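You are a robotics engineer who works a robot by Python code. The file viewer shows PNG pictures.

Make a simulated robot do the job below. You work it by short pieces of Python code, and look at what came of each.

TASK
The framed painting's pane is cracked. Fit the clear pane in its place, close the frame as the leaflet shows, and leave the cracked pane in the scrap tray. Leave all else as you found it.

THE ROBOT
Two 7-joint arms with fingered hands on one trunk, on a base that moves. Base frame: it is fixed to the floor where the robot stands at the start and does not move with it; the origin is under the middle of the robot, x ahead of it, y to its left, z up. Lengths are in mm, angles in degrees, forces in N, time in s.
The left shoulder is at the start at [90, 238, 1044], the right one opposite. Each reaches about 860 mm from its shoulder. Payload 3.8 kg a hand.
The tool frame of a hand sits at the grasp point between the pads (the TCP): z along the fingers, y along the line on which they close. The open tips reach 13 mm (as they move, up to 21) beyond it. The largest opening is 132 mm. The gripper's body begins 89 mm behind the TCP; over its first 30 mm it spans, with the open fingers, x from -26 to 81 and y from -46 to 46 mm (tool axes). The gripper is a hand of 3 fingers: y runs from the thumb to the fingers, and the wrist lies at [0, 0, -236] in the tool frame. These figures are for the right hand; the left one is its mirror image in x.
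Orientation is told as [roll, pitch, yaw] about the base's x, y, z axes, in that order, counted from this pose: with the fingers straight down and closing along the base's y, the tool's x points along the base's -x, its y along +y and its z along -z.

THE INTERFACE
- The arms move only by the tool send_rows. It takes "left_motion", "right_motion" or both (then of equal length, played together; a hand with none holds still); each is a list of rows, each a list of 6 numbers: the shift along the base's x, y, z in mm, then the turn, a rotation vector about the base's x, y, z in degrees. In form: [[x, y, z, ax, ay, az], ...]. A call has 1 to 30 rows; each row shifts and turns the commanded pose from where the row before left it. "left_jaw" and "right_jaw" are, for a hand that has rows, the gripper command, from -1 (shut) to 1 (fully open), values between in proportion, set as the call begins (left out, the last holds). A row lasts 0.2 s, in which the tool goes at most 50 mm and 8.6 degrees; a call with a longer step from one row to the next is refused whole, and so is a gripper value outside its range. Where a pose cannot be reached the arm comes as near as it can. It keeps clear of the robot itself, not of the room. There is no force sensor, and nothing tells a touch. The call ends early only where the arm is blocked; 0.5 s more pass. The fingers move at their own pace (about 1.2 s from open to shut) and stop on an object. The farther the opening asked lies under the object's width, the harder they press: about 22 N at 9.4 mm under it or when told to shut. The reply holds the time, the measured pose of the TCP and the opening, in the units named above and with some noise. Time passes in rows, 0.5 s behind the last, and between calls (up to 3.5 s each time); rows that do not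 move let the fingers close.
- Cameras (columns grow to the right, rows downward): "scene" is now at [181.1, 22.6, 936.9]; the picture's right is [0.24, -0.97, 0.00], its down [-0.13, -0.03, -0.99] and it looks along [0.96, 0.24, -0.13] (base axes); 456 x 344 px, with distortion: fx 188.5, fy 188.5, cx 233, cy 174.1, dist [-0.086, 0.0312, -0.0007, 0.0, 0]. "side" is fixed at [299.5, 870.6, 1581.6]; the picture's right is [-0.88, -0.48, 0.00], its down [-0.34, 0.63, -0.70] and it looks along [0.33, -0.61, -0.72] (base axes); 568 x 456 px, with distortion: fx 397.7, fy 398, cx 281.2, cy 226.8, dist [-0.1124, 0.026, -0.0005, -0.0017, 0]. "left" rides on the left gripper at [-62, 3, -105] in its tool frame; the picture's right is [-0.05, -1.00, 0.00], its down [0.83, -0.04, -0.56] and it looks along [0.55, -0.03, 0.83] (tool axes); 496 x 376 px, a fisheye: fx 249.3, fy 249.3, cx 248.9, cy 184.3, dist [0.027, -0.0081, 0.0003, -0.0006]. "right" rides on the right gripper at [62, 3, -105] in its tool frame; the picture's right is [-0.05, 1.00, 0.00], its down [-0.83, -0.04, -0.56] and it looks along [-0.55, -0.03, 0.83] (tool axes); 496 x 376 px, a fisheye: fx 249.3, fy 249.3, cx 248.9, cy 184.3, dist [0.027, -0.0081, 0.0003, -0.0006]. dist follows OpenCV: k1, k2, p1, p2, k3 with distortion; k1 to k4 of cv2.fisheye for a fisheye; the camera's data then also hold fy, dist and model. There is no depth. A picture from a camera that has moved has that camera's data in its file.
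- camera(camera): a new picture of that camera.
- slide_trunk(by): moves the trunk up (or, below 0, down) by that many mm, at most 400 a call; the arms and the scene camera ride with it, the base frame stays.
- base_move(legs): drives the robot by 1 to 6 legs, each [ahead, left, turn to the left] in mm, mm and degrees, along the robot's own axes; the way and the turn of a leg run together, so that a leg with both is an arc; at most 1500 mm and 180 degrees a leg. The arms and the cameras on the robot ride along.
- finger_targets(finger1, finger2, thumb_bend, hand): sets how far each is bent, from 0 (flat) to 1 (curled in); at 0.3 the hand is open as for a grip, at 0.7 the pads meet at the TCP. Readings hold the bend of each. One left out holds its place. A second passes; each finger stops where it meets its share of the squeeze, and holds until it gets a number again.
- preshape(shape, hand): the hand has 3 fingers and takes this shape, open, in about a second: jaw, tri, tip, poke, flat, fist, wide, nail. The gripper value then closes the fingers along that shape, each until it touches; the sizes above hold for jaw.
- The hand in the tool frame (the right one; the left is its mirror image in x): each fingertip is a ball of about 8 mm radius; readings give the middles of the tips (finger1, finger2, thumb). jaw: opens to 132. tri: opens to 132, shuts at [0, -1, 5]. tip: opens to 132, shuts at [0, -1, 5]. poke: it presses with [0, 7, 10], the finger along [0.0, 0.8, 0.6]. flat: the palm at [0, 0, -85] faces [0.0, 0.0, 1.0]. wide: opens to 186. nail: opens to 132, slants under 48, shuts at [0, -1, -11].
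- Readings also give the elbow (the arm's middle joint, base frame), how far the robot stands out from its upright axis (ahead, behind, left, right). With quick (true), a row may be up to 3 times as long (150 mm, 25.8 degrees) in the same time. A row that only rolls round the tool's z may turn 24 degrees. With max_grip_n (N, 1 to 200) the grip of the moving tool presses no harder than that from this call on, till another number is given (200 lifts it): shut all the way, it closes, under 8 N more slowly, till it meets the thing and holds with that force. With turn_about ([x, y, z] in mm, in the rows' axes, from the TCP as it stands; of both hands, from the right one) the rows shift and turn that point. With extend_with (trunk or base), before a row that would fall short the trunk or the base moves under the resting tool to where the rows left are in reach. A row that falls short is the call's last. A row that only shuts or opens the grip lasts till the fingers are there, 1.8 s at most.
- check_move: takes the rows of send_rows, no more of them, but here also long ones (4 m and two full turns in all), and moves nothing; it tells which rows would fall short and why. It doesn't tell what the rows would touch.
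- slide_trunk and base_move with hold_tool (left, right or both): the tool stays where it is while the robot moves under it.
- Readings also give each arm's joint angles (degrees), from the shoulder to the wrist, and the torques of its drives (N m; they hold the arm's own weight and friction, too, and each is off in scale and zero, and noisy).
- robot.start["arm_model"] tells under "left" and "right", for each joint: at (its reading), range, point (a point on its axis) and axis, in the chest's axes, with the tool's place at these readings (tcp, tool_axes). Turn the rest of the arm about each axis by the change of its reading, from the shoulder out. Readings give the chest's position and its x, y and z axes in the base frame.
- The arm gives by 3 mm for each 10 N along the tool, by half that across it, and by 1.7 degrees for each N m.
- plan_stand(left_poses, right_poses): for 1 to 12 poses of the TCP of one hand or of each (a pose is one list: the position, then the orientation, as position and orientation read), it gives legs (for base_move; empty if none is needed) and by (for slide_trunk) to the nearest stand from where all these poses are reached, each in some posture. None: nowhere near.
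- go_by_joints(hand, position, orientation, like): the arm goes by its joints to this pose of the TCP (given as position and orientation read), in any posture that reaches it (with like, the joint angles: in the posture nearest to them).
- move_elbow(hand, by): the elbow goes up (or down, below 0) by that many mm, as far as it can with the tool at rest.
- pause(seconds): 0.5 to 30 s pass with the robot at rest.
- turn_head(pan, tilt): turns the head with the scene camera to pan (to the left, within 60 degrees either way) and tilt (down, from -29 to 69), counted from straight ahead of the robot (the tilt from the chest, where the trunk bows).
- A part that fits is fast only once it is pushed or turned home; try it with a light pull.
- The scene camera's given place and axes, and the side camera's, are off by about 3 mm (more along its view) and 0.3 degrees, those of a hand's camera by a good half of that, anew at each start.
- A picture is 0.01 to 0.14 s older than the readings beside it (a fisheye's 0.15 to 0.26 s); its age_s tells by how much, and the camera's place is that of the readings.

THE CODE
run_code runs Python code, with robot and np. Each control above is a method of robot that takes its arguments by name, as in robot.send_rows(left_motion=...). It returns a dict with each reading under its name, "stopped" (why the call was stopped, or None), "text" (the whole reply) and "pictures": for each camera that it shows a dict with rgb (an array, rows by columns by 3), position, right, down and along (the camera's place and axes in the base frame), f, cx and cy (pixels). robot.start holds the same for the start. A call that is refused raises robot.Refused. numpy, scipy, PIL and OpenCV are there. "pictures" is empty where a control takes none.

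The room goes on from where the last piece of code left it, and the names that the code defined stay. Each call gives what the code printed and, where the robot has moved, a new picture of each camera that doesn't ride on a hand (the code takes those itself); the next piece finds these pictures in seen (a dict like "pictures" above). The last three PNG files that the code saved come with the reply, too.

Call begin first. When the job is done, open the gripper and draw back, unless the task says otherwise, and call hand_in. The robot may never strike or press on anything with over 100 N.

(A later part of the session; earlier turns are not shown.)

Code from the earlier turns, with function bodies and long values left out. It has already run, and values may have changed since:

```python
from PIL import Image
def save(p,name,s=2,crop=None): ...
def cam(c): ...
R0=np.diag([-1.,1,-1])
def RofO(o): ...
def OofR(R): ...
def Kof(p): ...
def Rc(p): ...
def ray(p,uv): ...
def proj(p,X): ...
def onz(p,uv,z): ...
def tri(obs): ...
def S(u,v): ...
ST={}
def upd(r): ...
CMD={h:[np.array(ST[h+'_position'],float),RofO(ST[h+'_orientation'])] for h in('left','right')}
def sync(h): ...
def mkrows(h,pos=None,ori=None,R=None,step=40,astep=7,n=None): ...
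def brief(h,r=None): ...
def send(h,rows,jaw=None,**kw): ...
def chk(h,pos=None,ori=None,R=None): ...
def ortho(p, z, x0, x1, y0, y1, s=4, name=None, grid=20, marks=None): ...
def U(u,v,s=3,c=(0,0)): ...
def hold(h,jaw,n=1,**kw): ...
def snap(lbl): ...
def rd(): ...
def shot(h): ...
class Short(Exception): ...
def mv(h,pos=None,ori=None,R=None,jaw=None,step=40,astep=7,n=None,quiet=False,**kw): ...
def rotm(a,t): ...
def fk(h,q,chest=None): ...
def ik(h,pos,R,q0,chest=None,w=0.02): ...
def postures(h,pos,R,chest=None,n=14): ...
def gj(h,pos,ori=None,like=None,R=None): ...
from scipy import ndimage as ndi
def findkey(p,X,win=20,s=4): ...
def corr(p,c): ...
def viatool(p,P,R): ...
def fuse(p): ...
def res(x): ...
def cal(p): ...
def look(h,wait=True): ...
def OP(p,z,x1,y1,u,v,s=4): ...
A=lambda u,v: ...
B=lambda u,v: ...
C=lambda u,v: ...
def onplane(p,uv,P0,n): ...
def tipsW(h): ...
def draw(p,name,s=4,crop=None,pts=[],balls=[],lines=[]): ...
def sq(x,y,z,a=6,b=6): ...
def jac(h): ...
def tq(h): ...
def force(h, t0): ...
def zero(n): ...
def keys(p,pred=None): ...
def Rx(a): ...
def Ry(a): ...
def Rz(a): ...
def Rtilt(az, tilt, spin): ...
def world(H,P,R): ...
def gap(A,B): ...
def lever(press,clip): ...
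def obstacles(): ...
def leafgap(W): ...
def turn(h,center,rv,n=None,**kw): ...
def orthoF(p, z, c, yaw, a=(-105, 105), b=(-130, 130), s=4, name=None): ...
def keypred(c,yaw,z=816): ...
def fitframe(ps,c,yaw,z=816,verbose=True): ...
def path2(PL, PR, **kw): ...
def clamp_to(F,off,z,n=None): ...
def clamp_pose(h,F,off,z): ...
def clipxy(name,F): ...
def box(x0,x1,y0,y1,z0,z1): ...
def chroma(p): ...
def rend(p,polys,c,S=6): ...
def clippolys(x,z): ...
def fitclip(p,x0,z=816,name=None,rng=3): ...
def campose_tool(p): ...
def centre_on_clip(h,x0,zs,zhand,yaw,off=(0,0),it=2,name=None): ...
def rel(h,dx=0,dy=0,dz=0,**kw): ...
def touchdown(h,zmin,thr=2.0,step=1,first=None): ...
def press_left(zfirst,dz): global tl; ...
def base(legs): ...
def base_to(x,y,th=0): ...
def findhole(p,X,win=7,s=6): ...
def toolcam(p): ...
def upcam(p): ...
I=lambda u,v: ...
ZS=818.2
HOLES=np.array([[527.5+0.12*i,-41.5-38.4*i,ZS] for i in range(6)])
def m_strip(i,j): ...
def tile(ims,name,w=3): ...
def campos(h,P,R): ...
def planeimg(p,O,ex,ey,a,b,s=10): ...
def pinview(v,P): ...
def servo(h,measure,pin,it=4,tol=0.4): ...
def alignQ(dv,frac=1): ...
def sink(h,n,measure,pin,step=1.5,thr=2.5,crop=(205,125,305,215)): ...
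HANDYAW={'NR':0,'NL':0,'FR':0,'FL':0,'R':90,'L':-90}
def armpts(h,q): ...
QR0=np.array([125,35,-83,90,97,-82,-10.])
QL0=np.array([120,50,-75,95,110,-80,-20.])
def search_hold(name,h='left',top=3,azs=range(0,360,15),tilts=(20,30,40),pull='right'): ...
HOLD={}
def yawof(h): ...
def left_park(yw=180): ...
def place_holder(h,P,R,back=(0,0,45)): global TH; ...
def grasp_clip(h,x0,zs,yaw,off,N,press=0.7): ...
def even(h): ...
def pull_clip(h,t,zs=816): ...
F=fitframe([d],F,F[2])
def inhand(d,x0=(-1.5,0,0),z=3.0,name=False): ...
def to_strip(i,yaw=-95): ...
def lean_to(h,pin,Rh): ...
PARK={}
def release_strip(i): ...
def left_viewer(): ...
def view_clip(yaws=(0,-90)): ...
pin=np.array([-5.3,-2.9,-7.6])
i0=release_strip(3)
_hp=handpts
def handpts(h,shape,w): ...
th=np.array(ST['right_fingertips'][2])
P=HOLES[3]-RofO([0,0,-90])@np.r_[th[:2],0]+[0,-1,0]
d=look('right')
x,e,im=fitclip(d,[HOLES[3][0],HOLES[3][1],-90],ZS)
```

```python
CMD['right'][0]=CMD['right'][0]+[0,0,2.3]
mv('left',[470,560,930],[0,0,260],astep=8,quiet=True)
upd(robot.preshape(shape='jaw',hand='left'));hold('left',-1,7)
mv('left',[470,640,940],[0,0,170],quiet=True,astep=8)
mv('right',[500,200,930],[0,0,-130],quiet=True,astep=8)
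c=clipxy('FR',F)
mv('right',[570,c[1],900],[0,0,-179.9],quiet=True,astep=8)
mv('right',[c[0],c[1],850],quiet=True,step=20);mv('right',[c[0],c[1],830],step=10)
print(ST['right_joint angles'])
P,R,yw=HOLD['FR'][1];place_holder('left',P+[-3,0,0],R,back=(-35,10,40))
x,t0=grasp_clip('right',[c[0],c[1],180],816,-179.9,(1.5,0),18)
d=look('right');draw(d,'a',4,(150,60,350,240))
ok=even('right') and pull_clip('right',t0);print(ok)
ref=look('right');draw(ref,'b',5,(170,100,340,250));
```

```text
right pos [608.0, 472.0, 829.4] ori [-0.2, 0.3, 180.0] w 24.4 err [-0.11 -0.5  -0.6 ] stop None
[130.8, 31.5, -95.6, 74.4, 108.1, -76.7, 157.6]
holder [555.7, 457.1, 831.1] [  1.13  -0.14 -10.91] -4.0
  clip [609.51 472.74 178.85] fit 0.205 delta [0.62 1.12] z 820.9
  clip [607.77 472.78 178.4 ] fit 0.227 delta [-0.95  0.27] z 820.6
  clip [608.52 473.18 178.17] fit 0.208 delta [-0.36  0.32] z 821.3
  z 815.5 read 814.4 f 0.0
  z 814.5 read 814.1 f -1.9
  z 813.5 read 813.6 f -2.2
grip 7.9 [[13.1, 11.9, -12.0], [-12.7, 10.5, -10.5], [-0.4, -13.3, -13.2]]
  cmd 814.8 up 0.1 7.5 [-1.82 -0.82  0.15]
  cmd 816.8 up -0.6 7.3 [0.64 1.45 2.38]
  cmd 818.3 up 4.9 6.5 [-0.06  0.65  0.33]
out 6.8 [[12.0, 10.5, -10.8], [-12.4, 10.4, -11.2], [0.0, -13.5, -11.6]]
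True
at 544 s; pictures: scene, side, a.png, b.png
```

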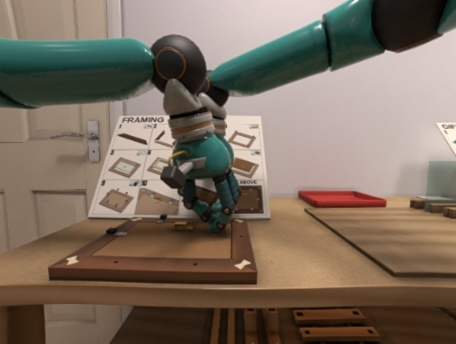

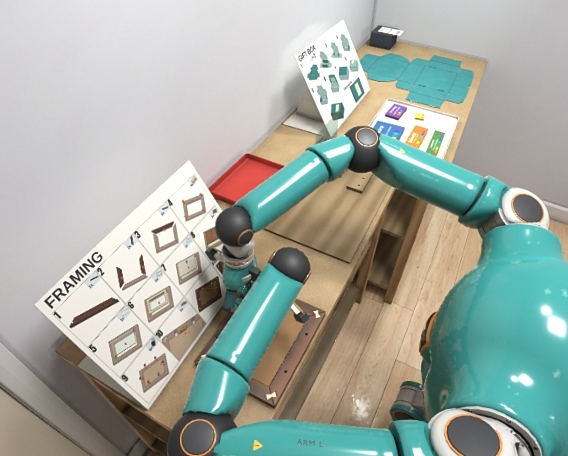

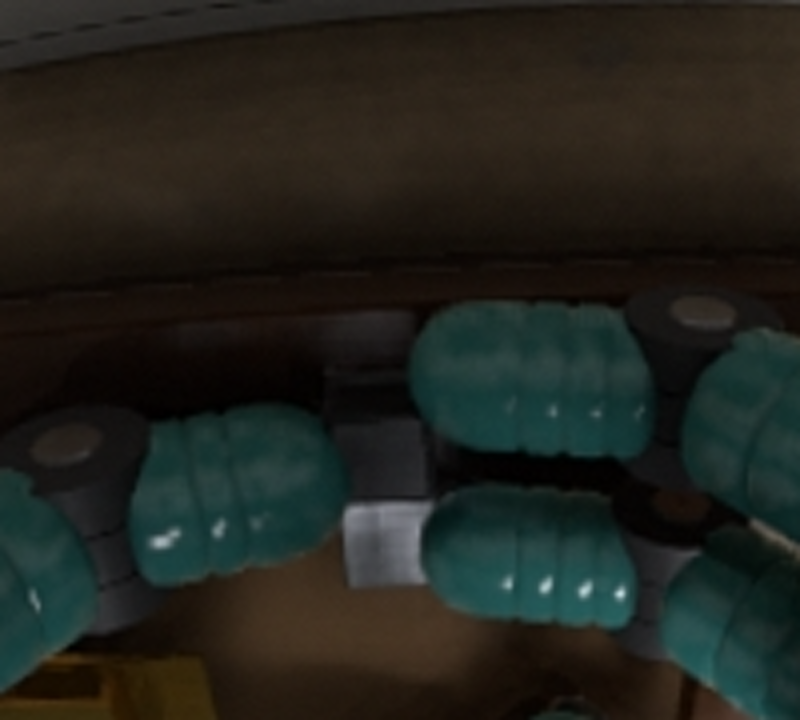

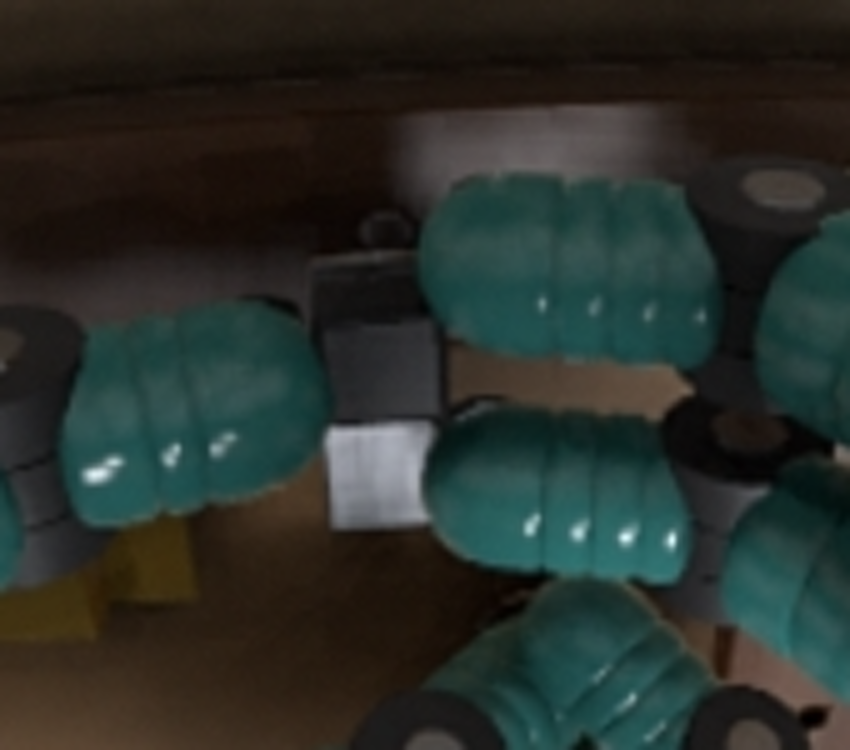

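```python
def holder_off(h,back):
    rel(h,dz=10,step=4);rel(h,*back)
holder_off('left',(-40,15,30));mv('left',[470,620,930],[0,0,160],quiet=True,astep=8)
rel('right',dx=-10,dz=30,step=15);mv('right',[560,400,900],quiet=True)
def to_strip(i,yaw=-97):
    y0=yawof('right');y0=y0-360 if y0>120 else y0
    mv('right',[500,170,910],[0,0,(yaw+y0)/2],quiet=True,astep=8)
    mv('right',HOLES[i]+[0,0,50],[0,0,yaw],quiet=True,astep=8)
    mv('right',HOLES[i]+[0,0,20],quiet=True,step=12)
    d=look('right');x,im=inhand(d,name='c');print(ST['right_fingertips'])
    tile([draw(ref,None,6,(205,135,285,215)),draw(d,None,6,(205,135,285,215))],'b',2);return x
x=to_strip(2)
```

```text
in hand [-0.73 -0.27 11.54] fit 0.062
[[12.0, 10.5, -10.8], [-12.5, 9.0, -11.2], [-0.4, -13.1, -12.4]]
at 555 s; pictures: scene, side, c.png, b.png
```

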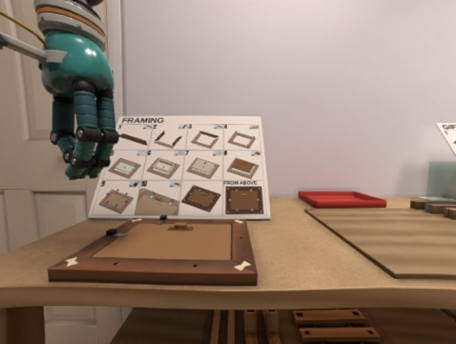

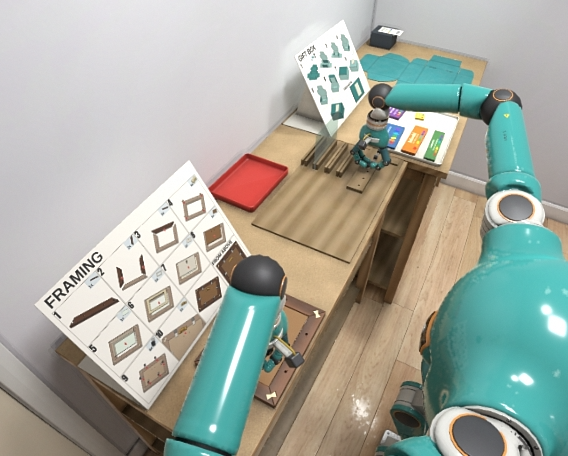

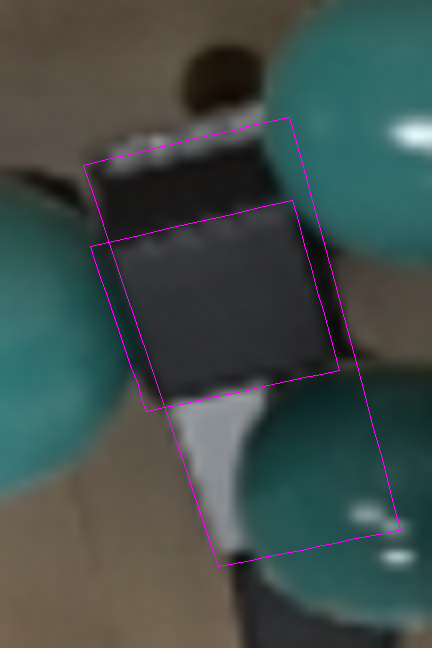

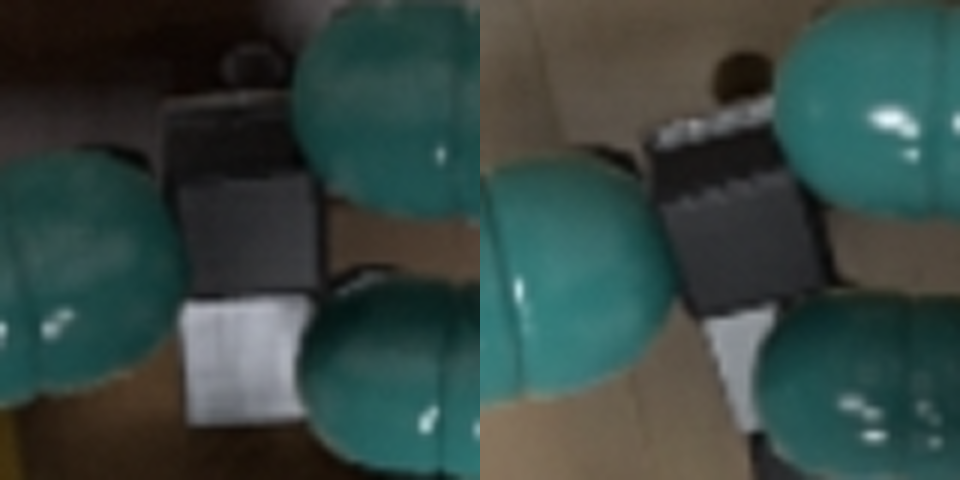

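```python
def park(i,pin,frac=0.3,yaw=-100,j=None):
    j=i-1 if j is None else j
    pin=np.array(pin,float);Rh=Rz(yaw)@alignQ([-.097,-.173,-1],frac)@R0
    lean_to('right',pin,Rh)
    mv('right',HOLES[i]-Rh@R0@pin+[0,0,3.0],step=5,quiet=True)
    d,dl=servo('right',m_strip(i,j),pin,tol=0.5,it=3)
    tip,f=sink('right',8,m_strip(i,j),pin,thr=3.5)
    return tip[2]<ZS-4
ok=park(2,[-1.1,-1.0,-6.8]);print(ok)
if ok: Image.fromarray(release_strip(2)).save('b.png')
```

```text
delta [-0.52 -1.33] tip z 820.7
  delta [-0.49 -0.21] tip z 820.2
  cmd 826.6 tipz 818.7 f [ 0.58 -0.44 -1.4 ] w 6.4 dl [-0.43 -0.09 -0.5 ]
  cmd 825.1 tipz 817.1 f [-0.1   0.17 -0.79] w 6.4 dl [-0.48  0.9   1.06]
  cmd 823.6 tipz 815.5 f [-0.01 -0.06 -0.2 ] w 6.4 dl [-0.5   0.6   2.72]
  cmd 822.1 tipz 814.6 f [ 0.4  -0.38 -1.14] w 6.4 dl [-0.55  0.42  3.6 ]
  cmd 820.6 tipz 812.9 f [ 0.28 -0.2  -0.75] w 6.4 dl [-0.64  0.37  5.25]
  cmd 819.1 tipz 810.2 f [ 0.19 -0.36 -0.62] w 6.4 dl [-0.59  0.55  8.01]
  cmd 817.6 tipz 810.7 f [ 0.15 -0.19 -1.58] w 6.5 dl [-0.69  0.32  7.5 ]
  cmd 816.1 tipz 810.4 f [ 1.08 -0.17 -4.65] w 6.6 dl [-0.67  0.26  7.84]
True
parked 2 [ 526.93 -119.99  -86.75] 0.04424903969395428
at 567 s; pictures: scene, side, a.png, b.png
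```

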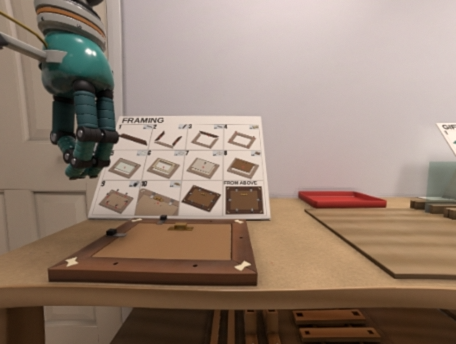

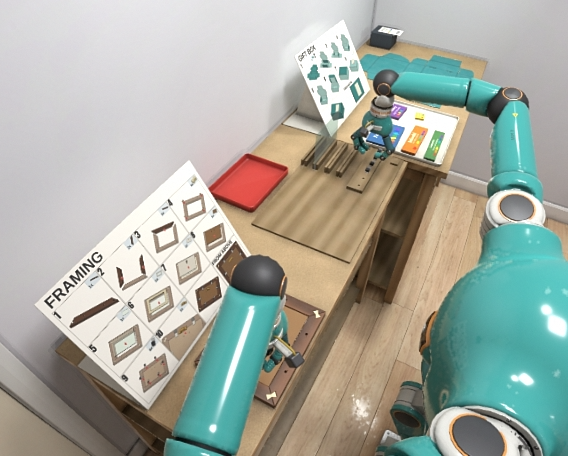

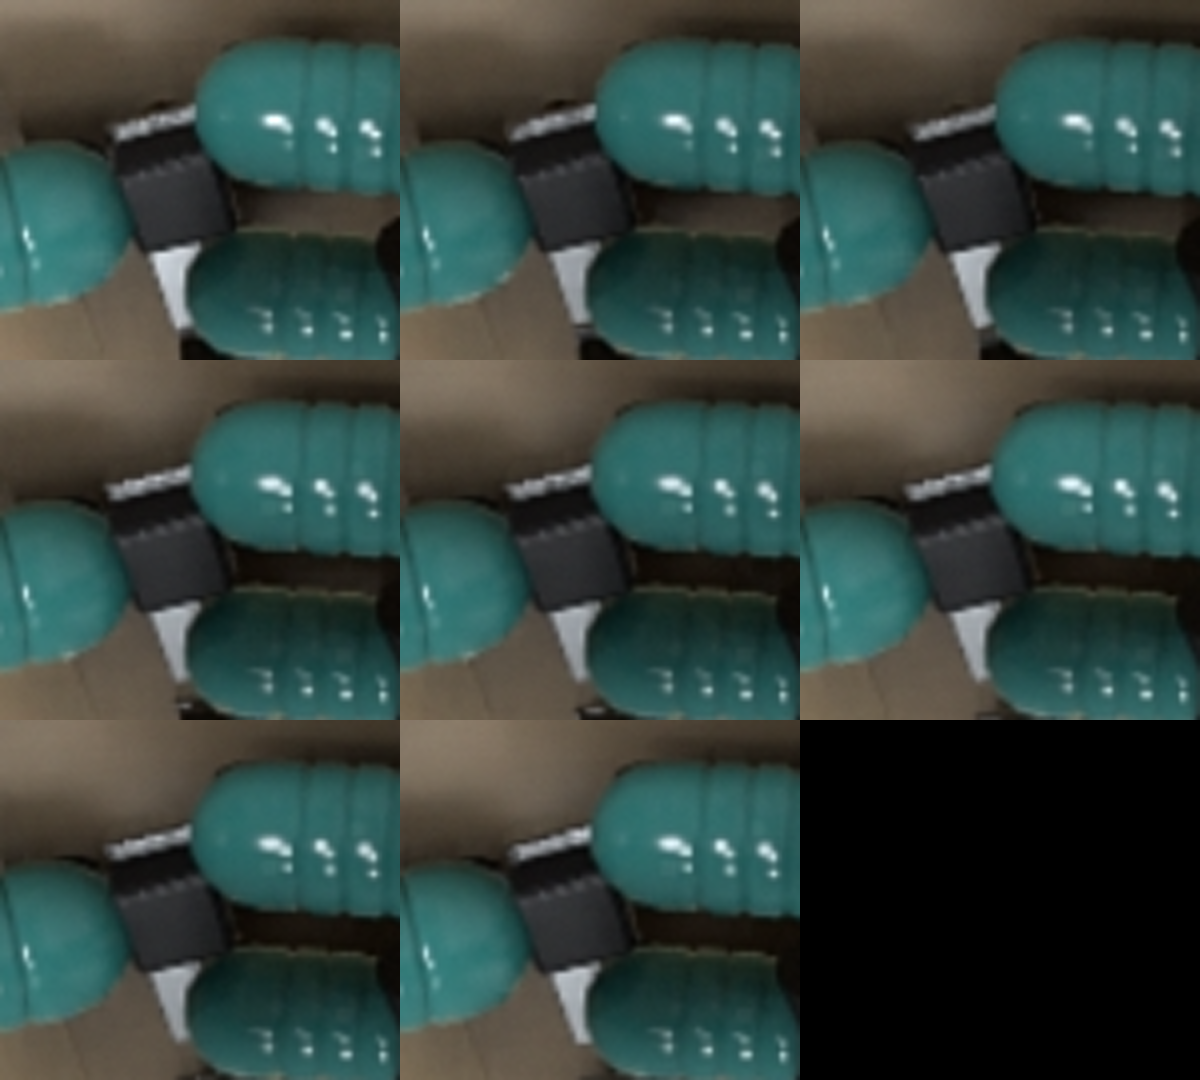

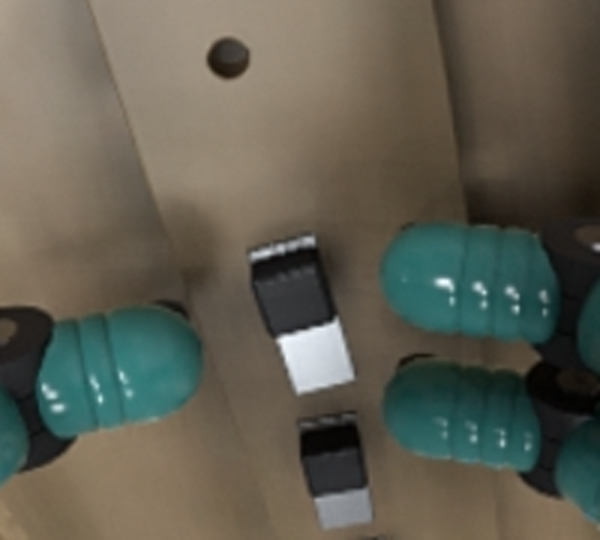

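```python
mv('left',[440,690,930],[0,0,150],quiet=True,astep=8)
mv('right',[500,200,930],[0,0,-130],quiet=True,astep=8)
c=clipxy('FL',F)
mv('right',[570,480,900],[0,0,-179.9],quiet=True,astep=8)
mv('right',[590,c[1],880],quiet=True)
mv('right',[c[0],c[1],850],quiet=True,step=20);mv('right',[c[0],c[1],830],step=10)
print(ST['right_joint angles'])
P,R,yw=HOLD['FL'][4];place_holder('left',P+[-3,2,0],R,back=(-35,20,40))
x,t0=grasp_clip('right',[c[0],c[1],180],816,-179.9,(1.5,0),18)
d=look('right');draw(d,'a',4,(150,60,350,240))
ok=even('right') and pull_clip('right',t0);print(ok)
ref=look('right');draw(ref,'b',5,(170,100,340,250));
```

```text
right pos [608.7, 570.9, 828.2] ori [-0.2, 0.1, 180.0] w 26.6 err [ 0.9  2.4 -1.8] stop None
[127.6, 11.7, -87.6, 49.6, 103.2, -83.6, 154.4]
holder [552.9, 567.7, 832.8] [  0.45   1.04 -10.89] -5.0
  clip [604.43 569.68 179.76] fit 0.220 delta [-5.63  0.8 ] z 819.2
  clip [608.95 569.69 178.95] fit 0.184 delta [ 3.41 -0.72] z 818.0
  clip [609.98 569.76 178.26] fit 0.176 delta [0.53 0.36] z 817.6
  clip [609.61 569.59 178.2 ] fit 0.210 delta [-0.35  0.44] z 818.1
  z 815.5 read 812.5 f 0.3
  z 814.5 read 812.3 f -0.5
  z 813.5 read 813.7 f -2.9
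grip 8.1 [[12.5, 10.6, -12.3], [-12.3, 11.2, -11.5], [0.5, -12.7, -13.6]]
  cmd 814.8 up -0.4 6.8 [ 2.04  1.59 -1.16]
  cmd 816.8 up -0.1 6.5 [ 0.92 -0.82  5.58]
  cmd 818.3 up 4.0 5.9 [ 1.06 -0.39  1.39]
out 6.8 [[11.8, 9.3, -10.9], [-11.5, 10.4, -11.7], [0.0, -13.9, -12.4]]
True
at 593 s; pictures: scene, side, a.png, b.png
```

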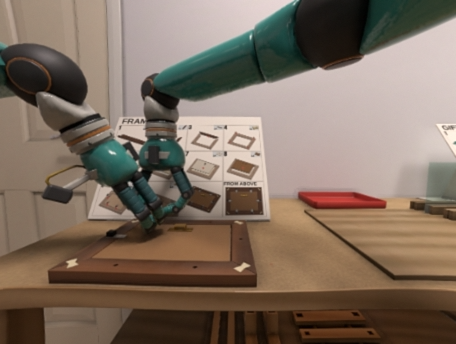

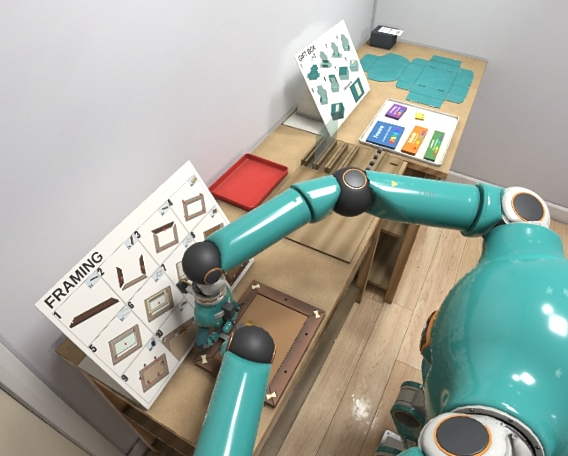

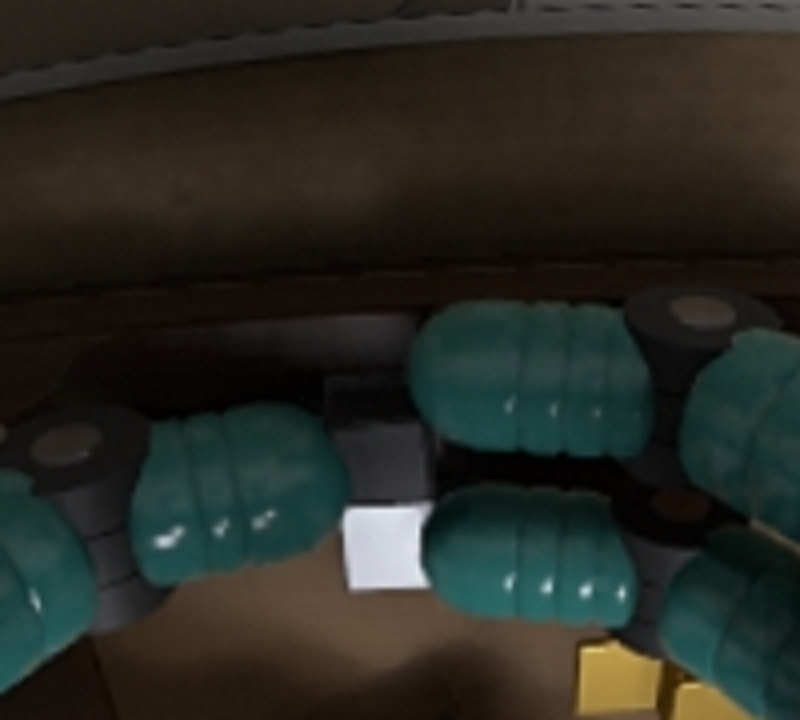

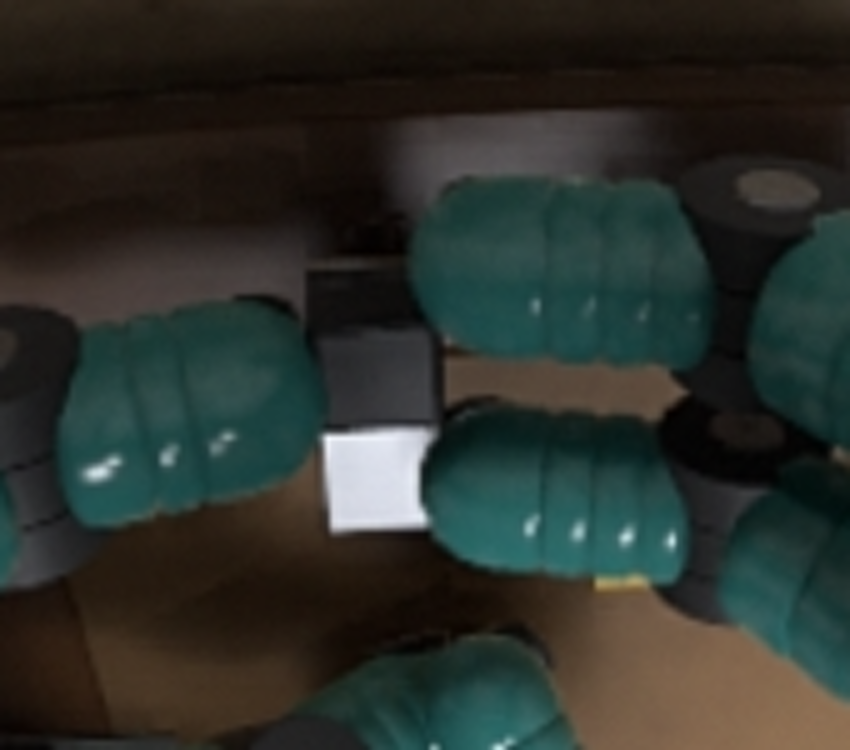

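```python
holder_off('left',(-40,25,30));mv('left',[450,690,930],[0,0,160],quiet=True,astep=8)
rel('right',dx=-10,dz=30,step=15);mv('right',[560,400,900],quiet=True)
x=to_strip(1)
```

```text
in hand [-1.02 -0.52  8.91] fit 0.079
[[11.9, 10.6, -10.8], [-11.4, 8.5, -12.6], [0.7, -12.8, -12.2]]
at 605 s; pictures: scene, side, c.png, b.png
```

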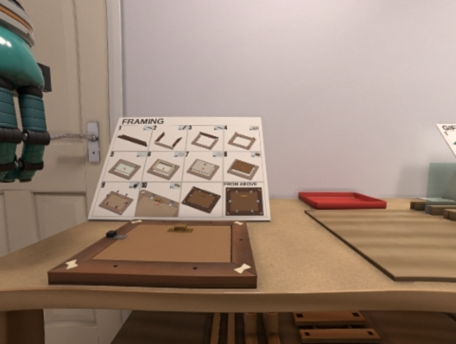

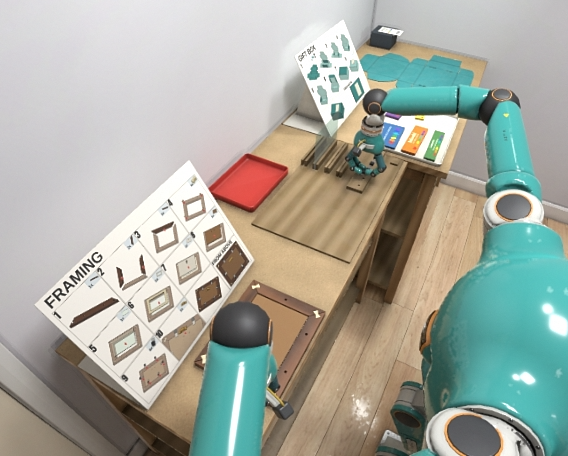

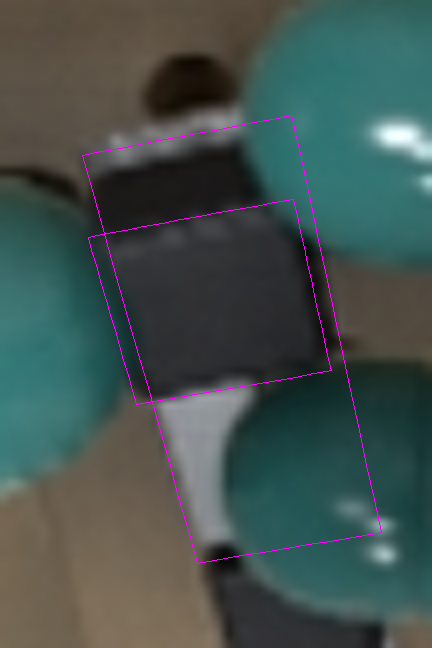

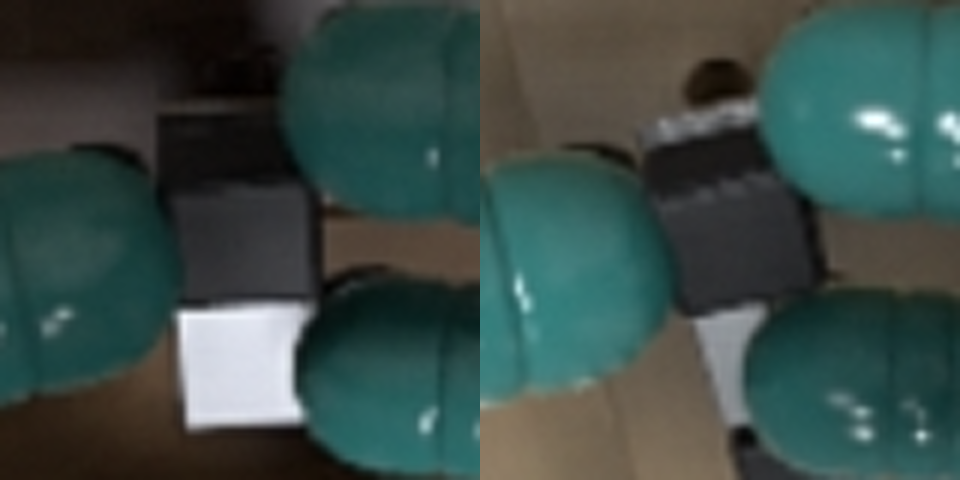

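```python
ok=park(1,[-1.3,-1.1,-6.8]);print(ok)
if ok: Image.fromarray(release_strip(1)).save('b.png')
mv('right',[500,150,900],[0,0,-20],quiet=True,astep=8)
dr=look('right')
upd(robot.preshape(shape='nail',hand='left'));hold('left',-0.62,7)
mv('left',[480,700,900],[0,0,120],quiet=True)
dl=look('left');print(dl['tips'],dr['tips'])
ims=[]
for d in(dr,dl):
    u=upcam(d);ims.append(ortho(u,11,-30,30,-35,35,9,grid=5,marks=d['tips']@R0))
tile(ims,'c',2)
```

```text
delta [-1.65 -1.28] tip z 820.2
  delta [-0.61 -0.27] tip z 819.8
  delta [0.57 1.06] tip z 818.3
  delta [-0.57 -0.13] tip z 819.6
  cmd 826.6 tipz 818.7 f [ 0.97  0.05 -1.64] w 4.9 dl [-0.49  0.01 -0.49]
  cmd 825.1 tipz 817.4 f [ 0.64  0.28 -1.33] w 4.9 dl [-0.57 -0.07  0.82]
  cmd 823.6 tipz 815.3 f [ 0.63  0.17 -1.27] w 4.9 dl [-0.45  0.15  2.91]
  cmd 822.1 tipz 813.1 f [ 0.53  0.5  -1.4 ] w 4.9 dl [-0.4  -0.29  5.13]
  cmd 820.6 tipz 812.1 f [ 0.4   0.39 -1.3 ] w 4.9 dl [-0.33 -0.7   6.07]
  cmd 819.1 tipz 810.7 f [-1.01  0.01 -0.09] w 4.9 dl [-1.21 -0.74  7.54]
  cmd 817.6 tipz 810.4 f [ 1.12 -0.03 -2.92] w 5.0 dl [-1.07 -0.81  7.84]
  cmd 816.1 tipz 810.3 f [ 2.    0.23 -7.73] w 5.4 dl [-1.02 -0.93  7.89]
True
parked 1 [526.82 -81.14 -89.83] 0.044938873866729734
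[[-11.7  19.8 -10.9]
 [ 12.1  19.7 -11.1]
 [ -0.3 -21.8 -11.9]] [[ 11.8  20.1 -11.5]
 [-11.7  20.6 -10.7]
 [  0.3 -22.6 -11.6]]
Traceback (most recent call last):
  File "code81", line 11, in <module>
    u=upcam(d);ims.append(ortho(u,11,-30,30,-35,35,9,grid=5,marks=d['tips']@R0))
                          ~~~~~^^^^^^^^^^^^^^^^^^^^^^^^^^^^^^^^^^^^^^^^^^^^^^^^
  File "code7", line 20, in ortho
    for m in (marks or []):
              ^^^^^^^^^^^
ValueError: The truth value of an array with more than one element is ambiguous. Use a.any() or a.all()
at 628 s; pictures: scene, side, a.png, b.png
```

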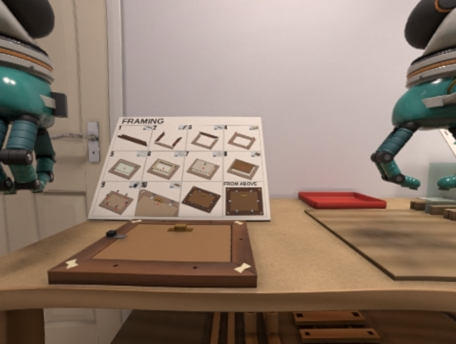

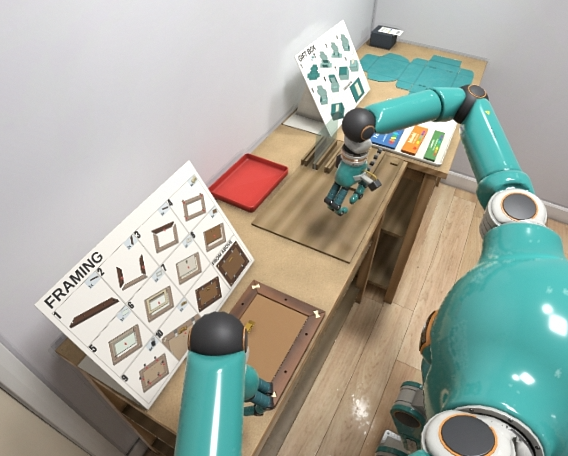

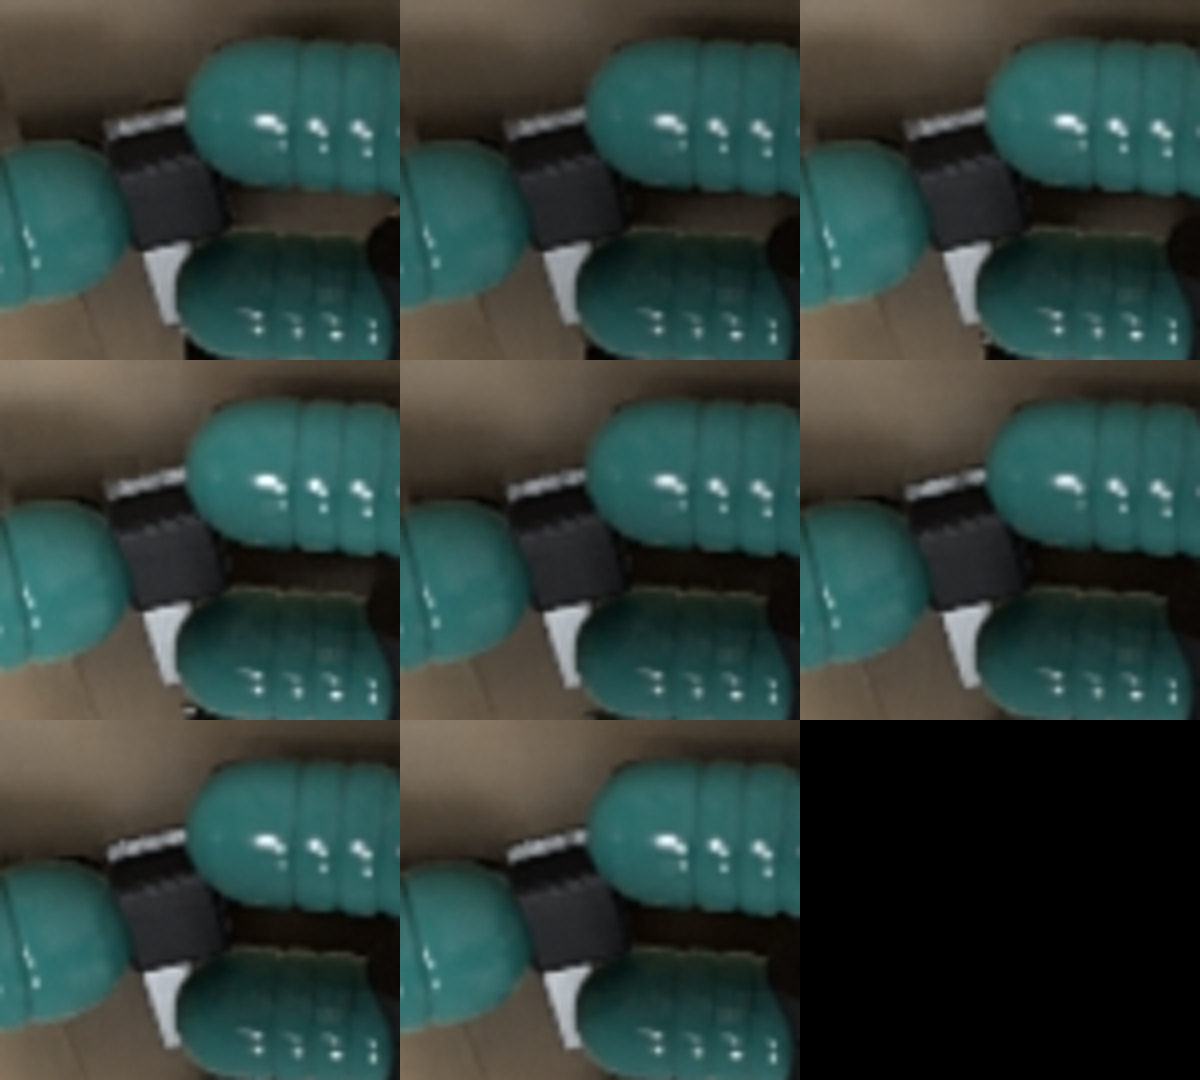

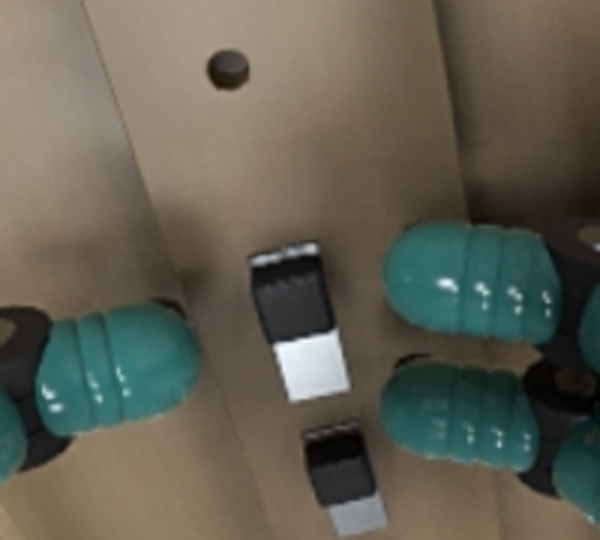

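```python
ims=[]
for d,fl in((dr,False),(dl,True)):
    u=upcam(d);im=ortho(u,11,-30,30,-35,35,9,grid=5,marks=list(d['tips']@R0));ims.append(im[::-1].copy() if fl else im)
tile(ims,'c',2)
```

```text
at 628 s; pictures: c.png
```

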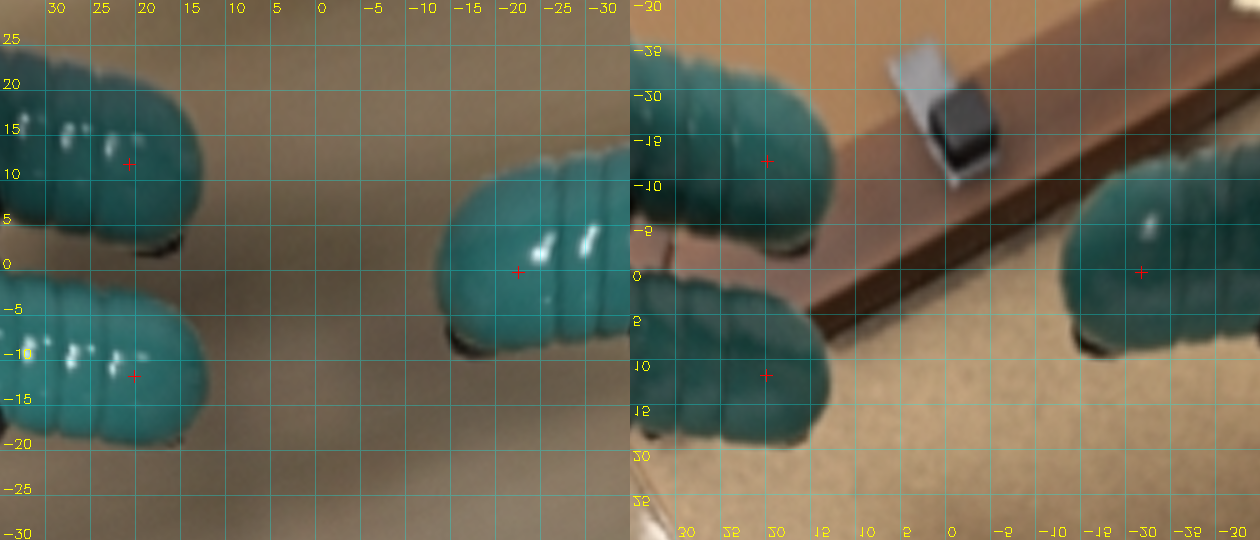

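```python
c=clipxy('L',F)
Rr=Rtilt(-75,30,120);Pr=np.array([536,c[1]-46,834.4])
W=world(handpts('right','jaw',-12),Pr,Rr);Hl=world(handpts('left','nail',26),np.r_[c,812.5],RofO([0,0,90]))
print(gap(W,np.vstack([Hl,Hl+[0,0,25,0]])),gap(W,obstacles()[-3:]),ik('right',Pr,Rr,QR0-[0,0,0,0,0,0,120]),ik('left',np.r_[c,812.5],RofO([0,0,90]),QL0-[0,0,0,0,0,0,90]))
mv('left',[c[0],700,880],[0,0,90],quiet=True)
upd(robot.preshape(shape='jaw',hand='right'));hold('right',-1,7)
mv('right',[500,400,910],[0,0,60],quiet=True,astep=8)
mv('right',[520,520,900],R=Rr,quiet=True,astep=8)
place_holder('right',Pr,Rr,back=(0,-10,40))
mv('left',[c[0],655,845],quiet=True);mv('left',[c[0],c[1],835],quiet=True,step=12)
x,t0=grasp_clip('left',[c[0],c[1],-90],816,90,(-1.6,0),18)
d=look('left');draw(d,'a',4,(150,60,350,240))
ok=even('left') and pull_clip('left',t0);print(ok)
ref=look('left');draw(ref,'b',5,(170,100,340,250));
```

```text
-0.5 25.7 (array([ 106.42,   30.5 ,  -64.24,   86.51,   94.46,  -70.61, -134.1 ]), np.float64(0.0035189668892535012), np.float64(37.89624753084988)) (array([ 112.  ,   73.37,  -82.3 ,  116.04,   94.22,  -80.01, -112.8 ]), np.float64(0.00137405433373121), np.float64(27.956247936523667))
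holder [537.5, 577.4, 833.7] [  2.84   2.77 -10.37] -5.0
  clip [530.44 626.33 -89.13] fit 0.145 delta [3.2  2.06] z 818.6
  clip [530.13 626.9  -88.29] fit 0.097 delta [-0.44 -0.3 ] z 818.5
  z 815.5 read 814.1 f -0.4
  z 814.5 read 813.3 f -0.6
  z 813.5 read 813.1 f -3.8
grip 8.9 [[-12.1, 10.8, -11.7], [11.3, 11.0, -11.9], [-0.1, -12.6, -12.8]]
  cmd 814.8 up 0.4 7.9 [ 3.26 -1.17  1.4 ]
  cmd 816.8 up 1.0 6.7 [ 1.86 -0.76  5.32]
  cmd 818.3 up 6.0 5.4 [0.72 0.69 2.78]
out 7.2 [[-12.2, 10.8, -11.2], [12.2, 9.6, -11.4], [-0.2, -14.2, -11.6]]
True
at 661 s; pictures: scene, side, a.png, b.png
```

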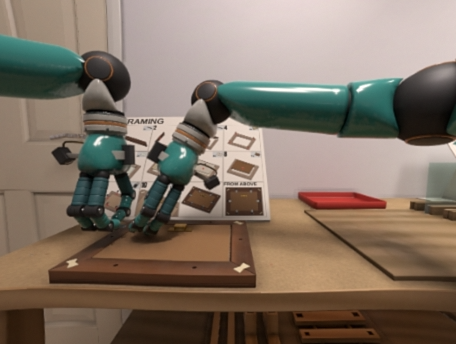

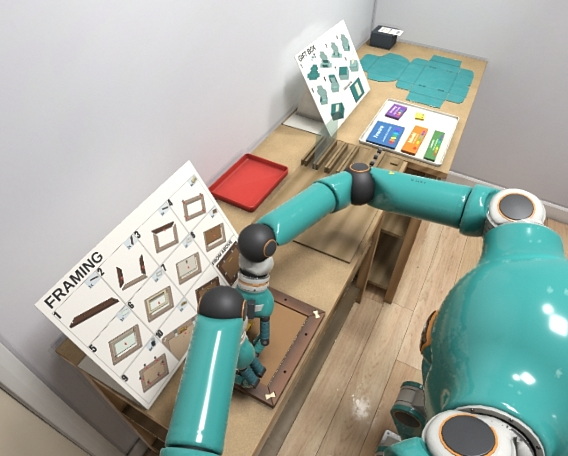

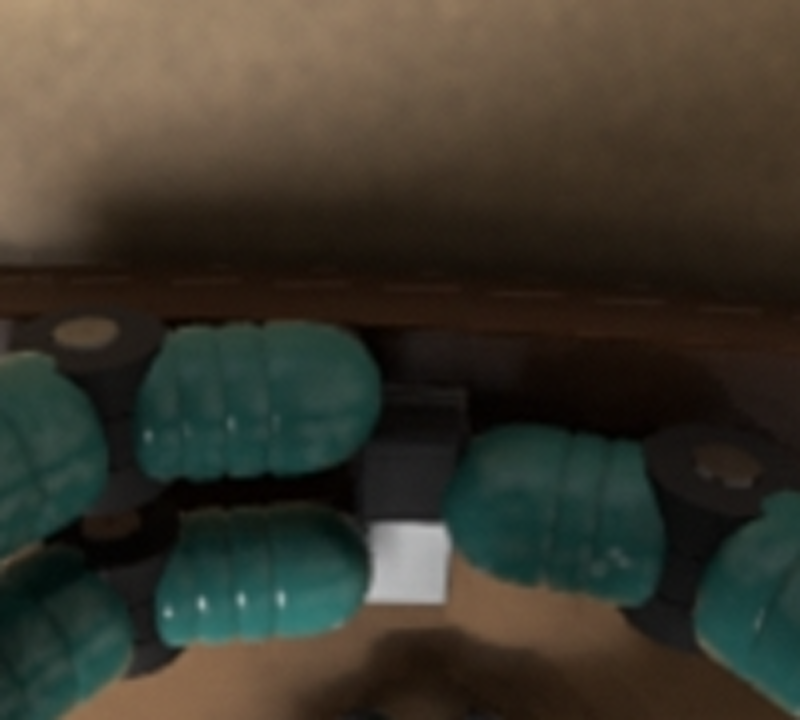

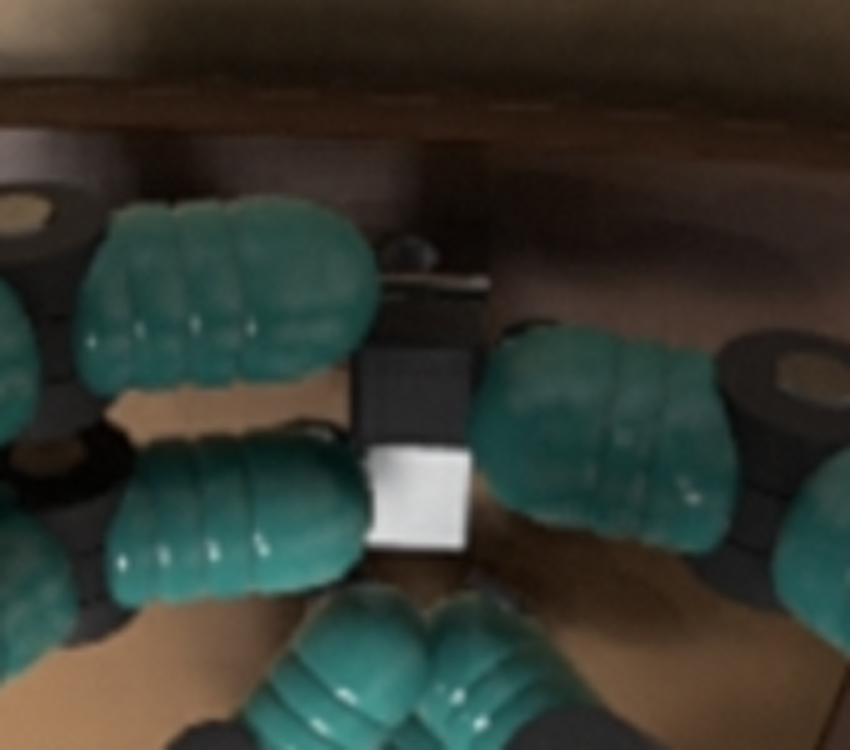

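```python
holder_off('right',(0,-40,30));mv('right',[480,350,950],[0,0,60],quiet=True,astep=8);mv('right',[440,180,970],[0,0,0],quiet=True,astep=8)
rel('left',dz=30,step=15);mv('left',[500,560,910],[0,0,100],quiet=True)
base_to(60,-30)
mv('left',HOLES[0]+[0,0,50],[0,0,100],quiet=True);mv('left',HOLES[0]+[0,0,24],quiet=True,step=12)
d=look('left');x,im=inhand(d,x0=(1.2,0,175),name='c');print(ST['left_fingertips'])
print(findhole(d,HOLES[0]),campose_tool(d)[0])
draw(d,'b',4,(150,40,350,260),pts=[HOLES[0]]);
```

```text
[56.8, -30.5, -0.0] None []
  in hand [  2.09  -0.63 182.3 ] fit 0.120
[[-12.2, 10.8, -11.2], [12.2, 9.6, -11.4], [0.1, -13.5, -10.9]]
(array([528.04, -43.51, 818.2 ]), np.float64(5.55025435719523)) [527.37 -41.12 843.08]
at 677 s; pictures: scene, side, c.png, b.png
```

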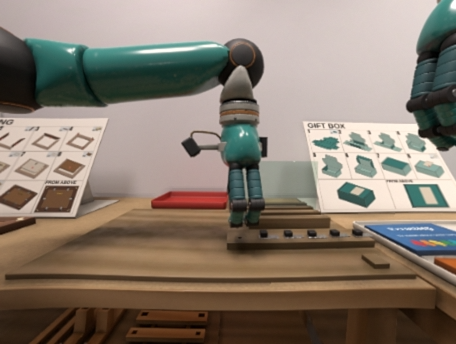

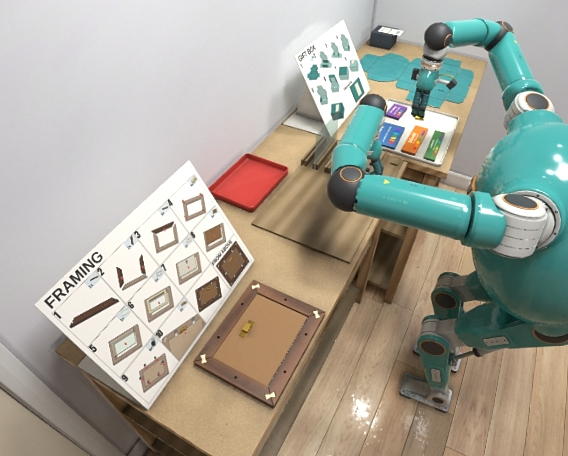

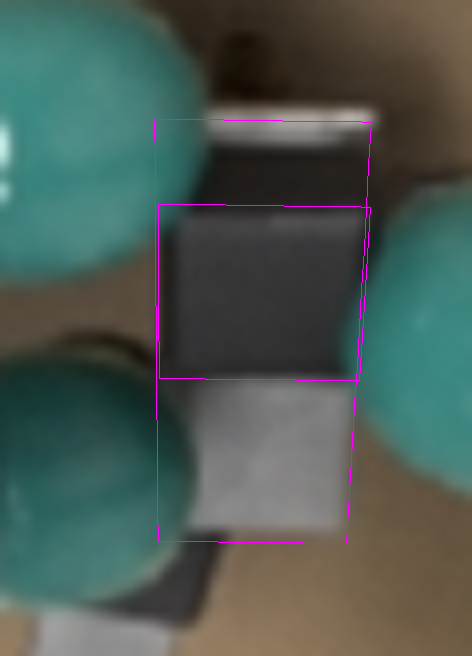

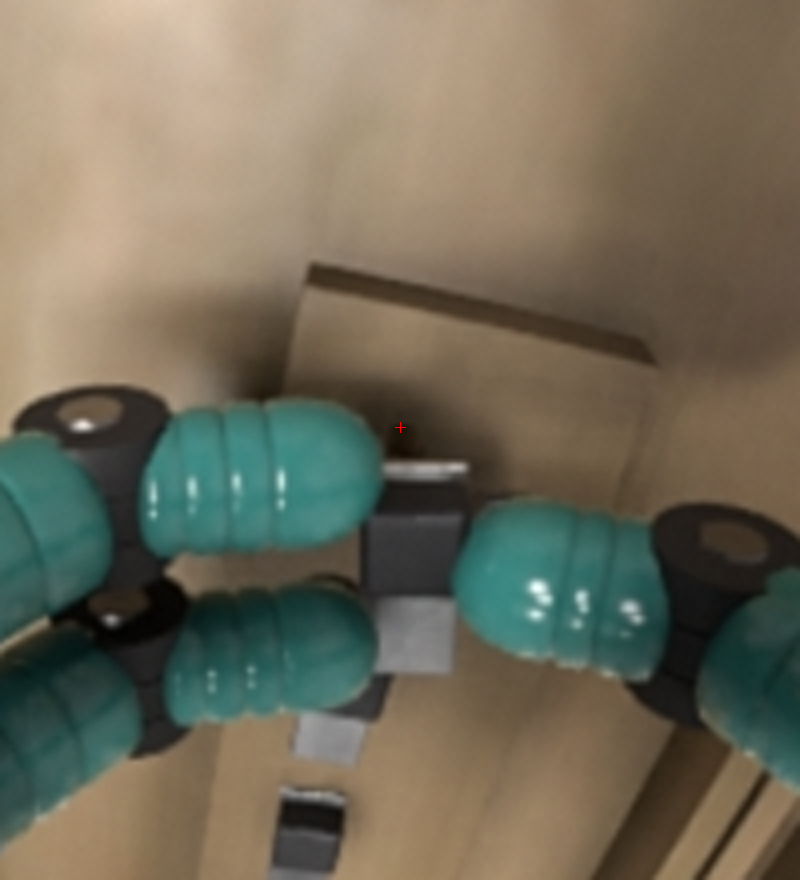

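```python
mv('left',HOLES[0]+[0,-14,22],[0,0,90],quiet=True,step=8)
d1=look('left');b=findhole(d1,np.array([528,-43,ZS]));print(b)
def patch(d,c,w=7): return ortho(d,c[2],c[0]-w,c[0]+w,c[1]-w,c[1]+w,6,grid=0)
def edge_xy(d):
    # strip's end (y) and near side (x) as steps of brightness
    im=ortho(d,ZS,518,545,-32,-14,6,grid=0).astype(float).mean(2).mean(0);g=np.gradient(ndi.gaussian_filter1d(im,2));y=-14-(np.argmax(g)+.5)/6
    im=ortho(d,ZS,503,516,-34,-25,6,grid=0).astype(float).mean(2).mean(1);g=np.abs(np.gradient(ndi.gaussian_filter1d(im,2)));x=516-(np.argmax(g)+.5)/6
    return np.array([x,y,ZS])
e1=edge_xy(d1);print(e1,edge_xy(d))
ortho(d1,ZS,495,575,-70,0,8,'b',grid=10)
OFF0=b[0]-e1
m0=lambda d:edge_xy(d)+OFF0
pin=np.array([2.2,-1.1,-6.3])
mv('left',b[0]-CMD['left'][1]@R0@pin+[0,0,12],quiet=True,step=8);rel('left',dz=-9.5,step=4)
d,dl=servo('left',m0,pin,tol=0.5,it=3)
draw(d,'c',4,(150,40,350,260),pts=[m0(d)]);
```

```text
(array([528.4 , -43.09, 818.2 ]), np.float64(6.154581744998688))
[511.25 -22.92 818.2 ] [509.92 -23.58 818.2 ]
  delta [-1.6   0.63] tip z 819.2
  delta [-0.65  0.33] tip z 819.7
  delta [ 0.43 -0.77] tip z 819.8
  delta [ 0.31 -0.06] tip z 820.3
at 684 s; pictures: scene, side, b.png, c.png
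```

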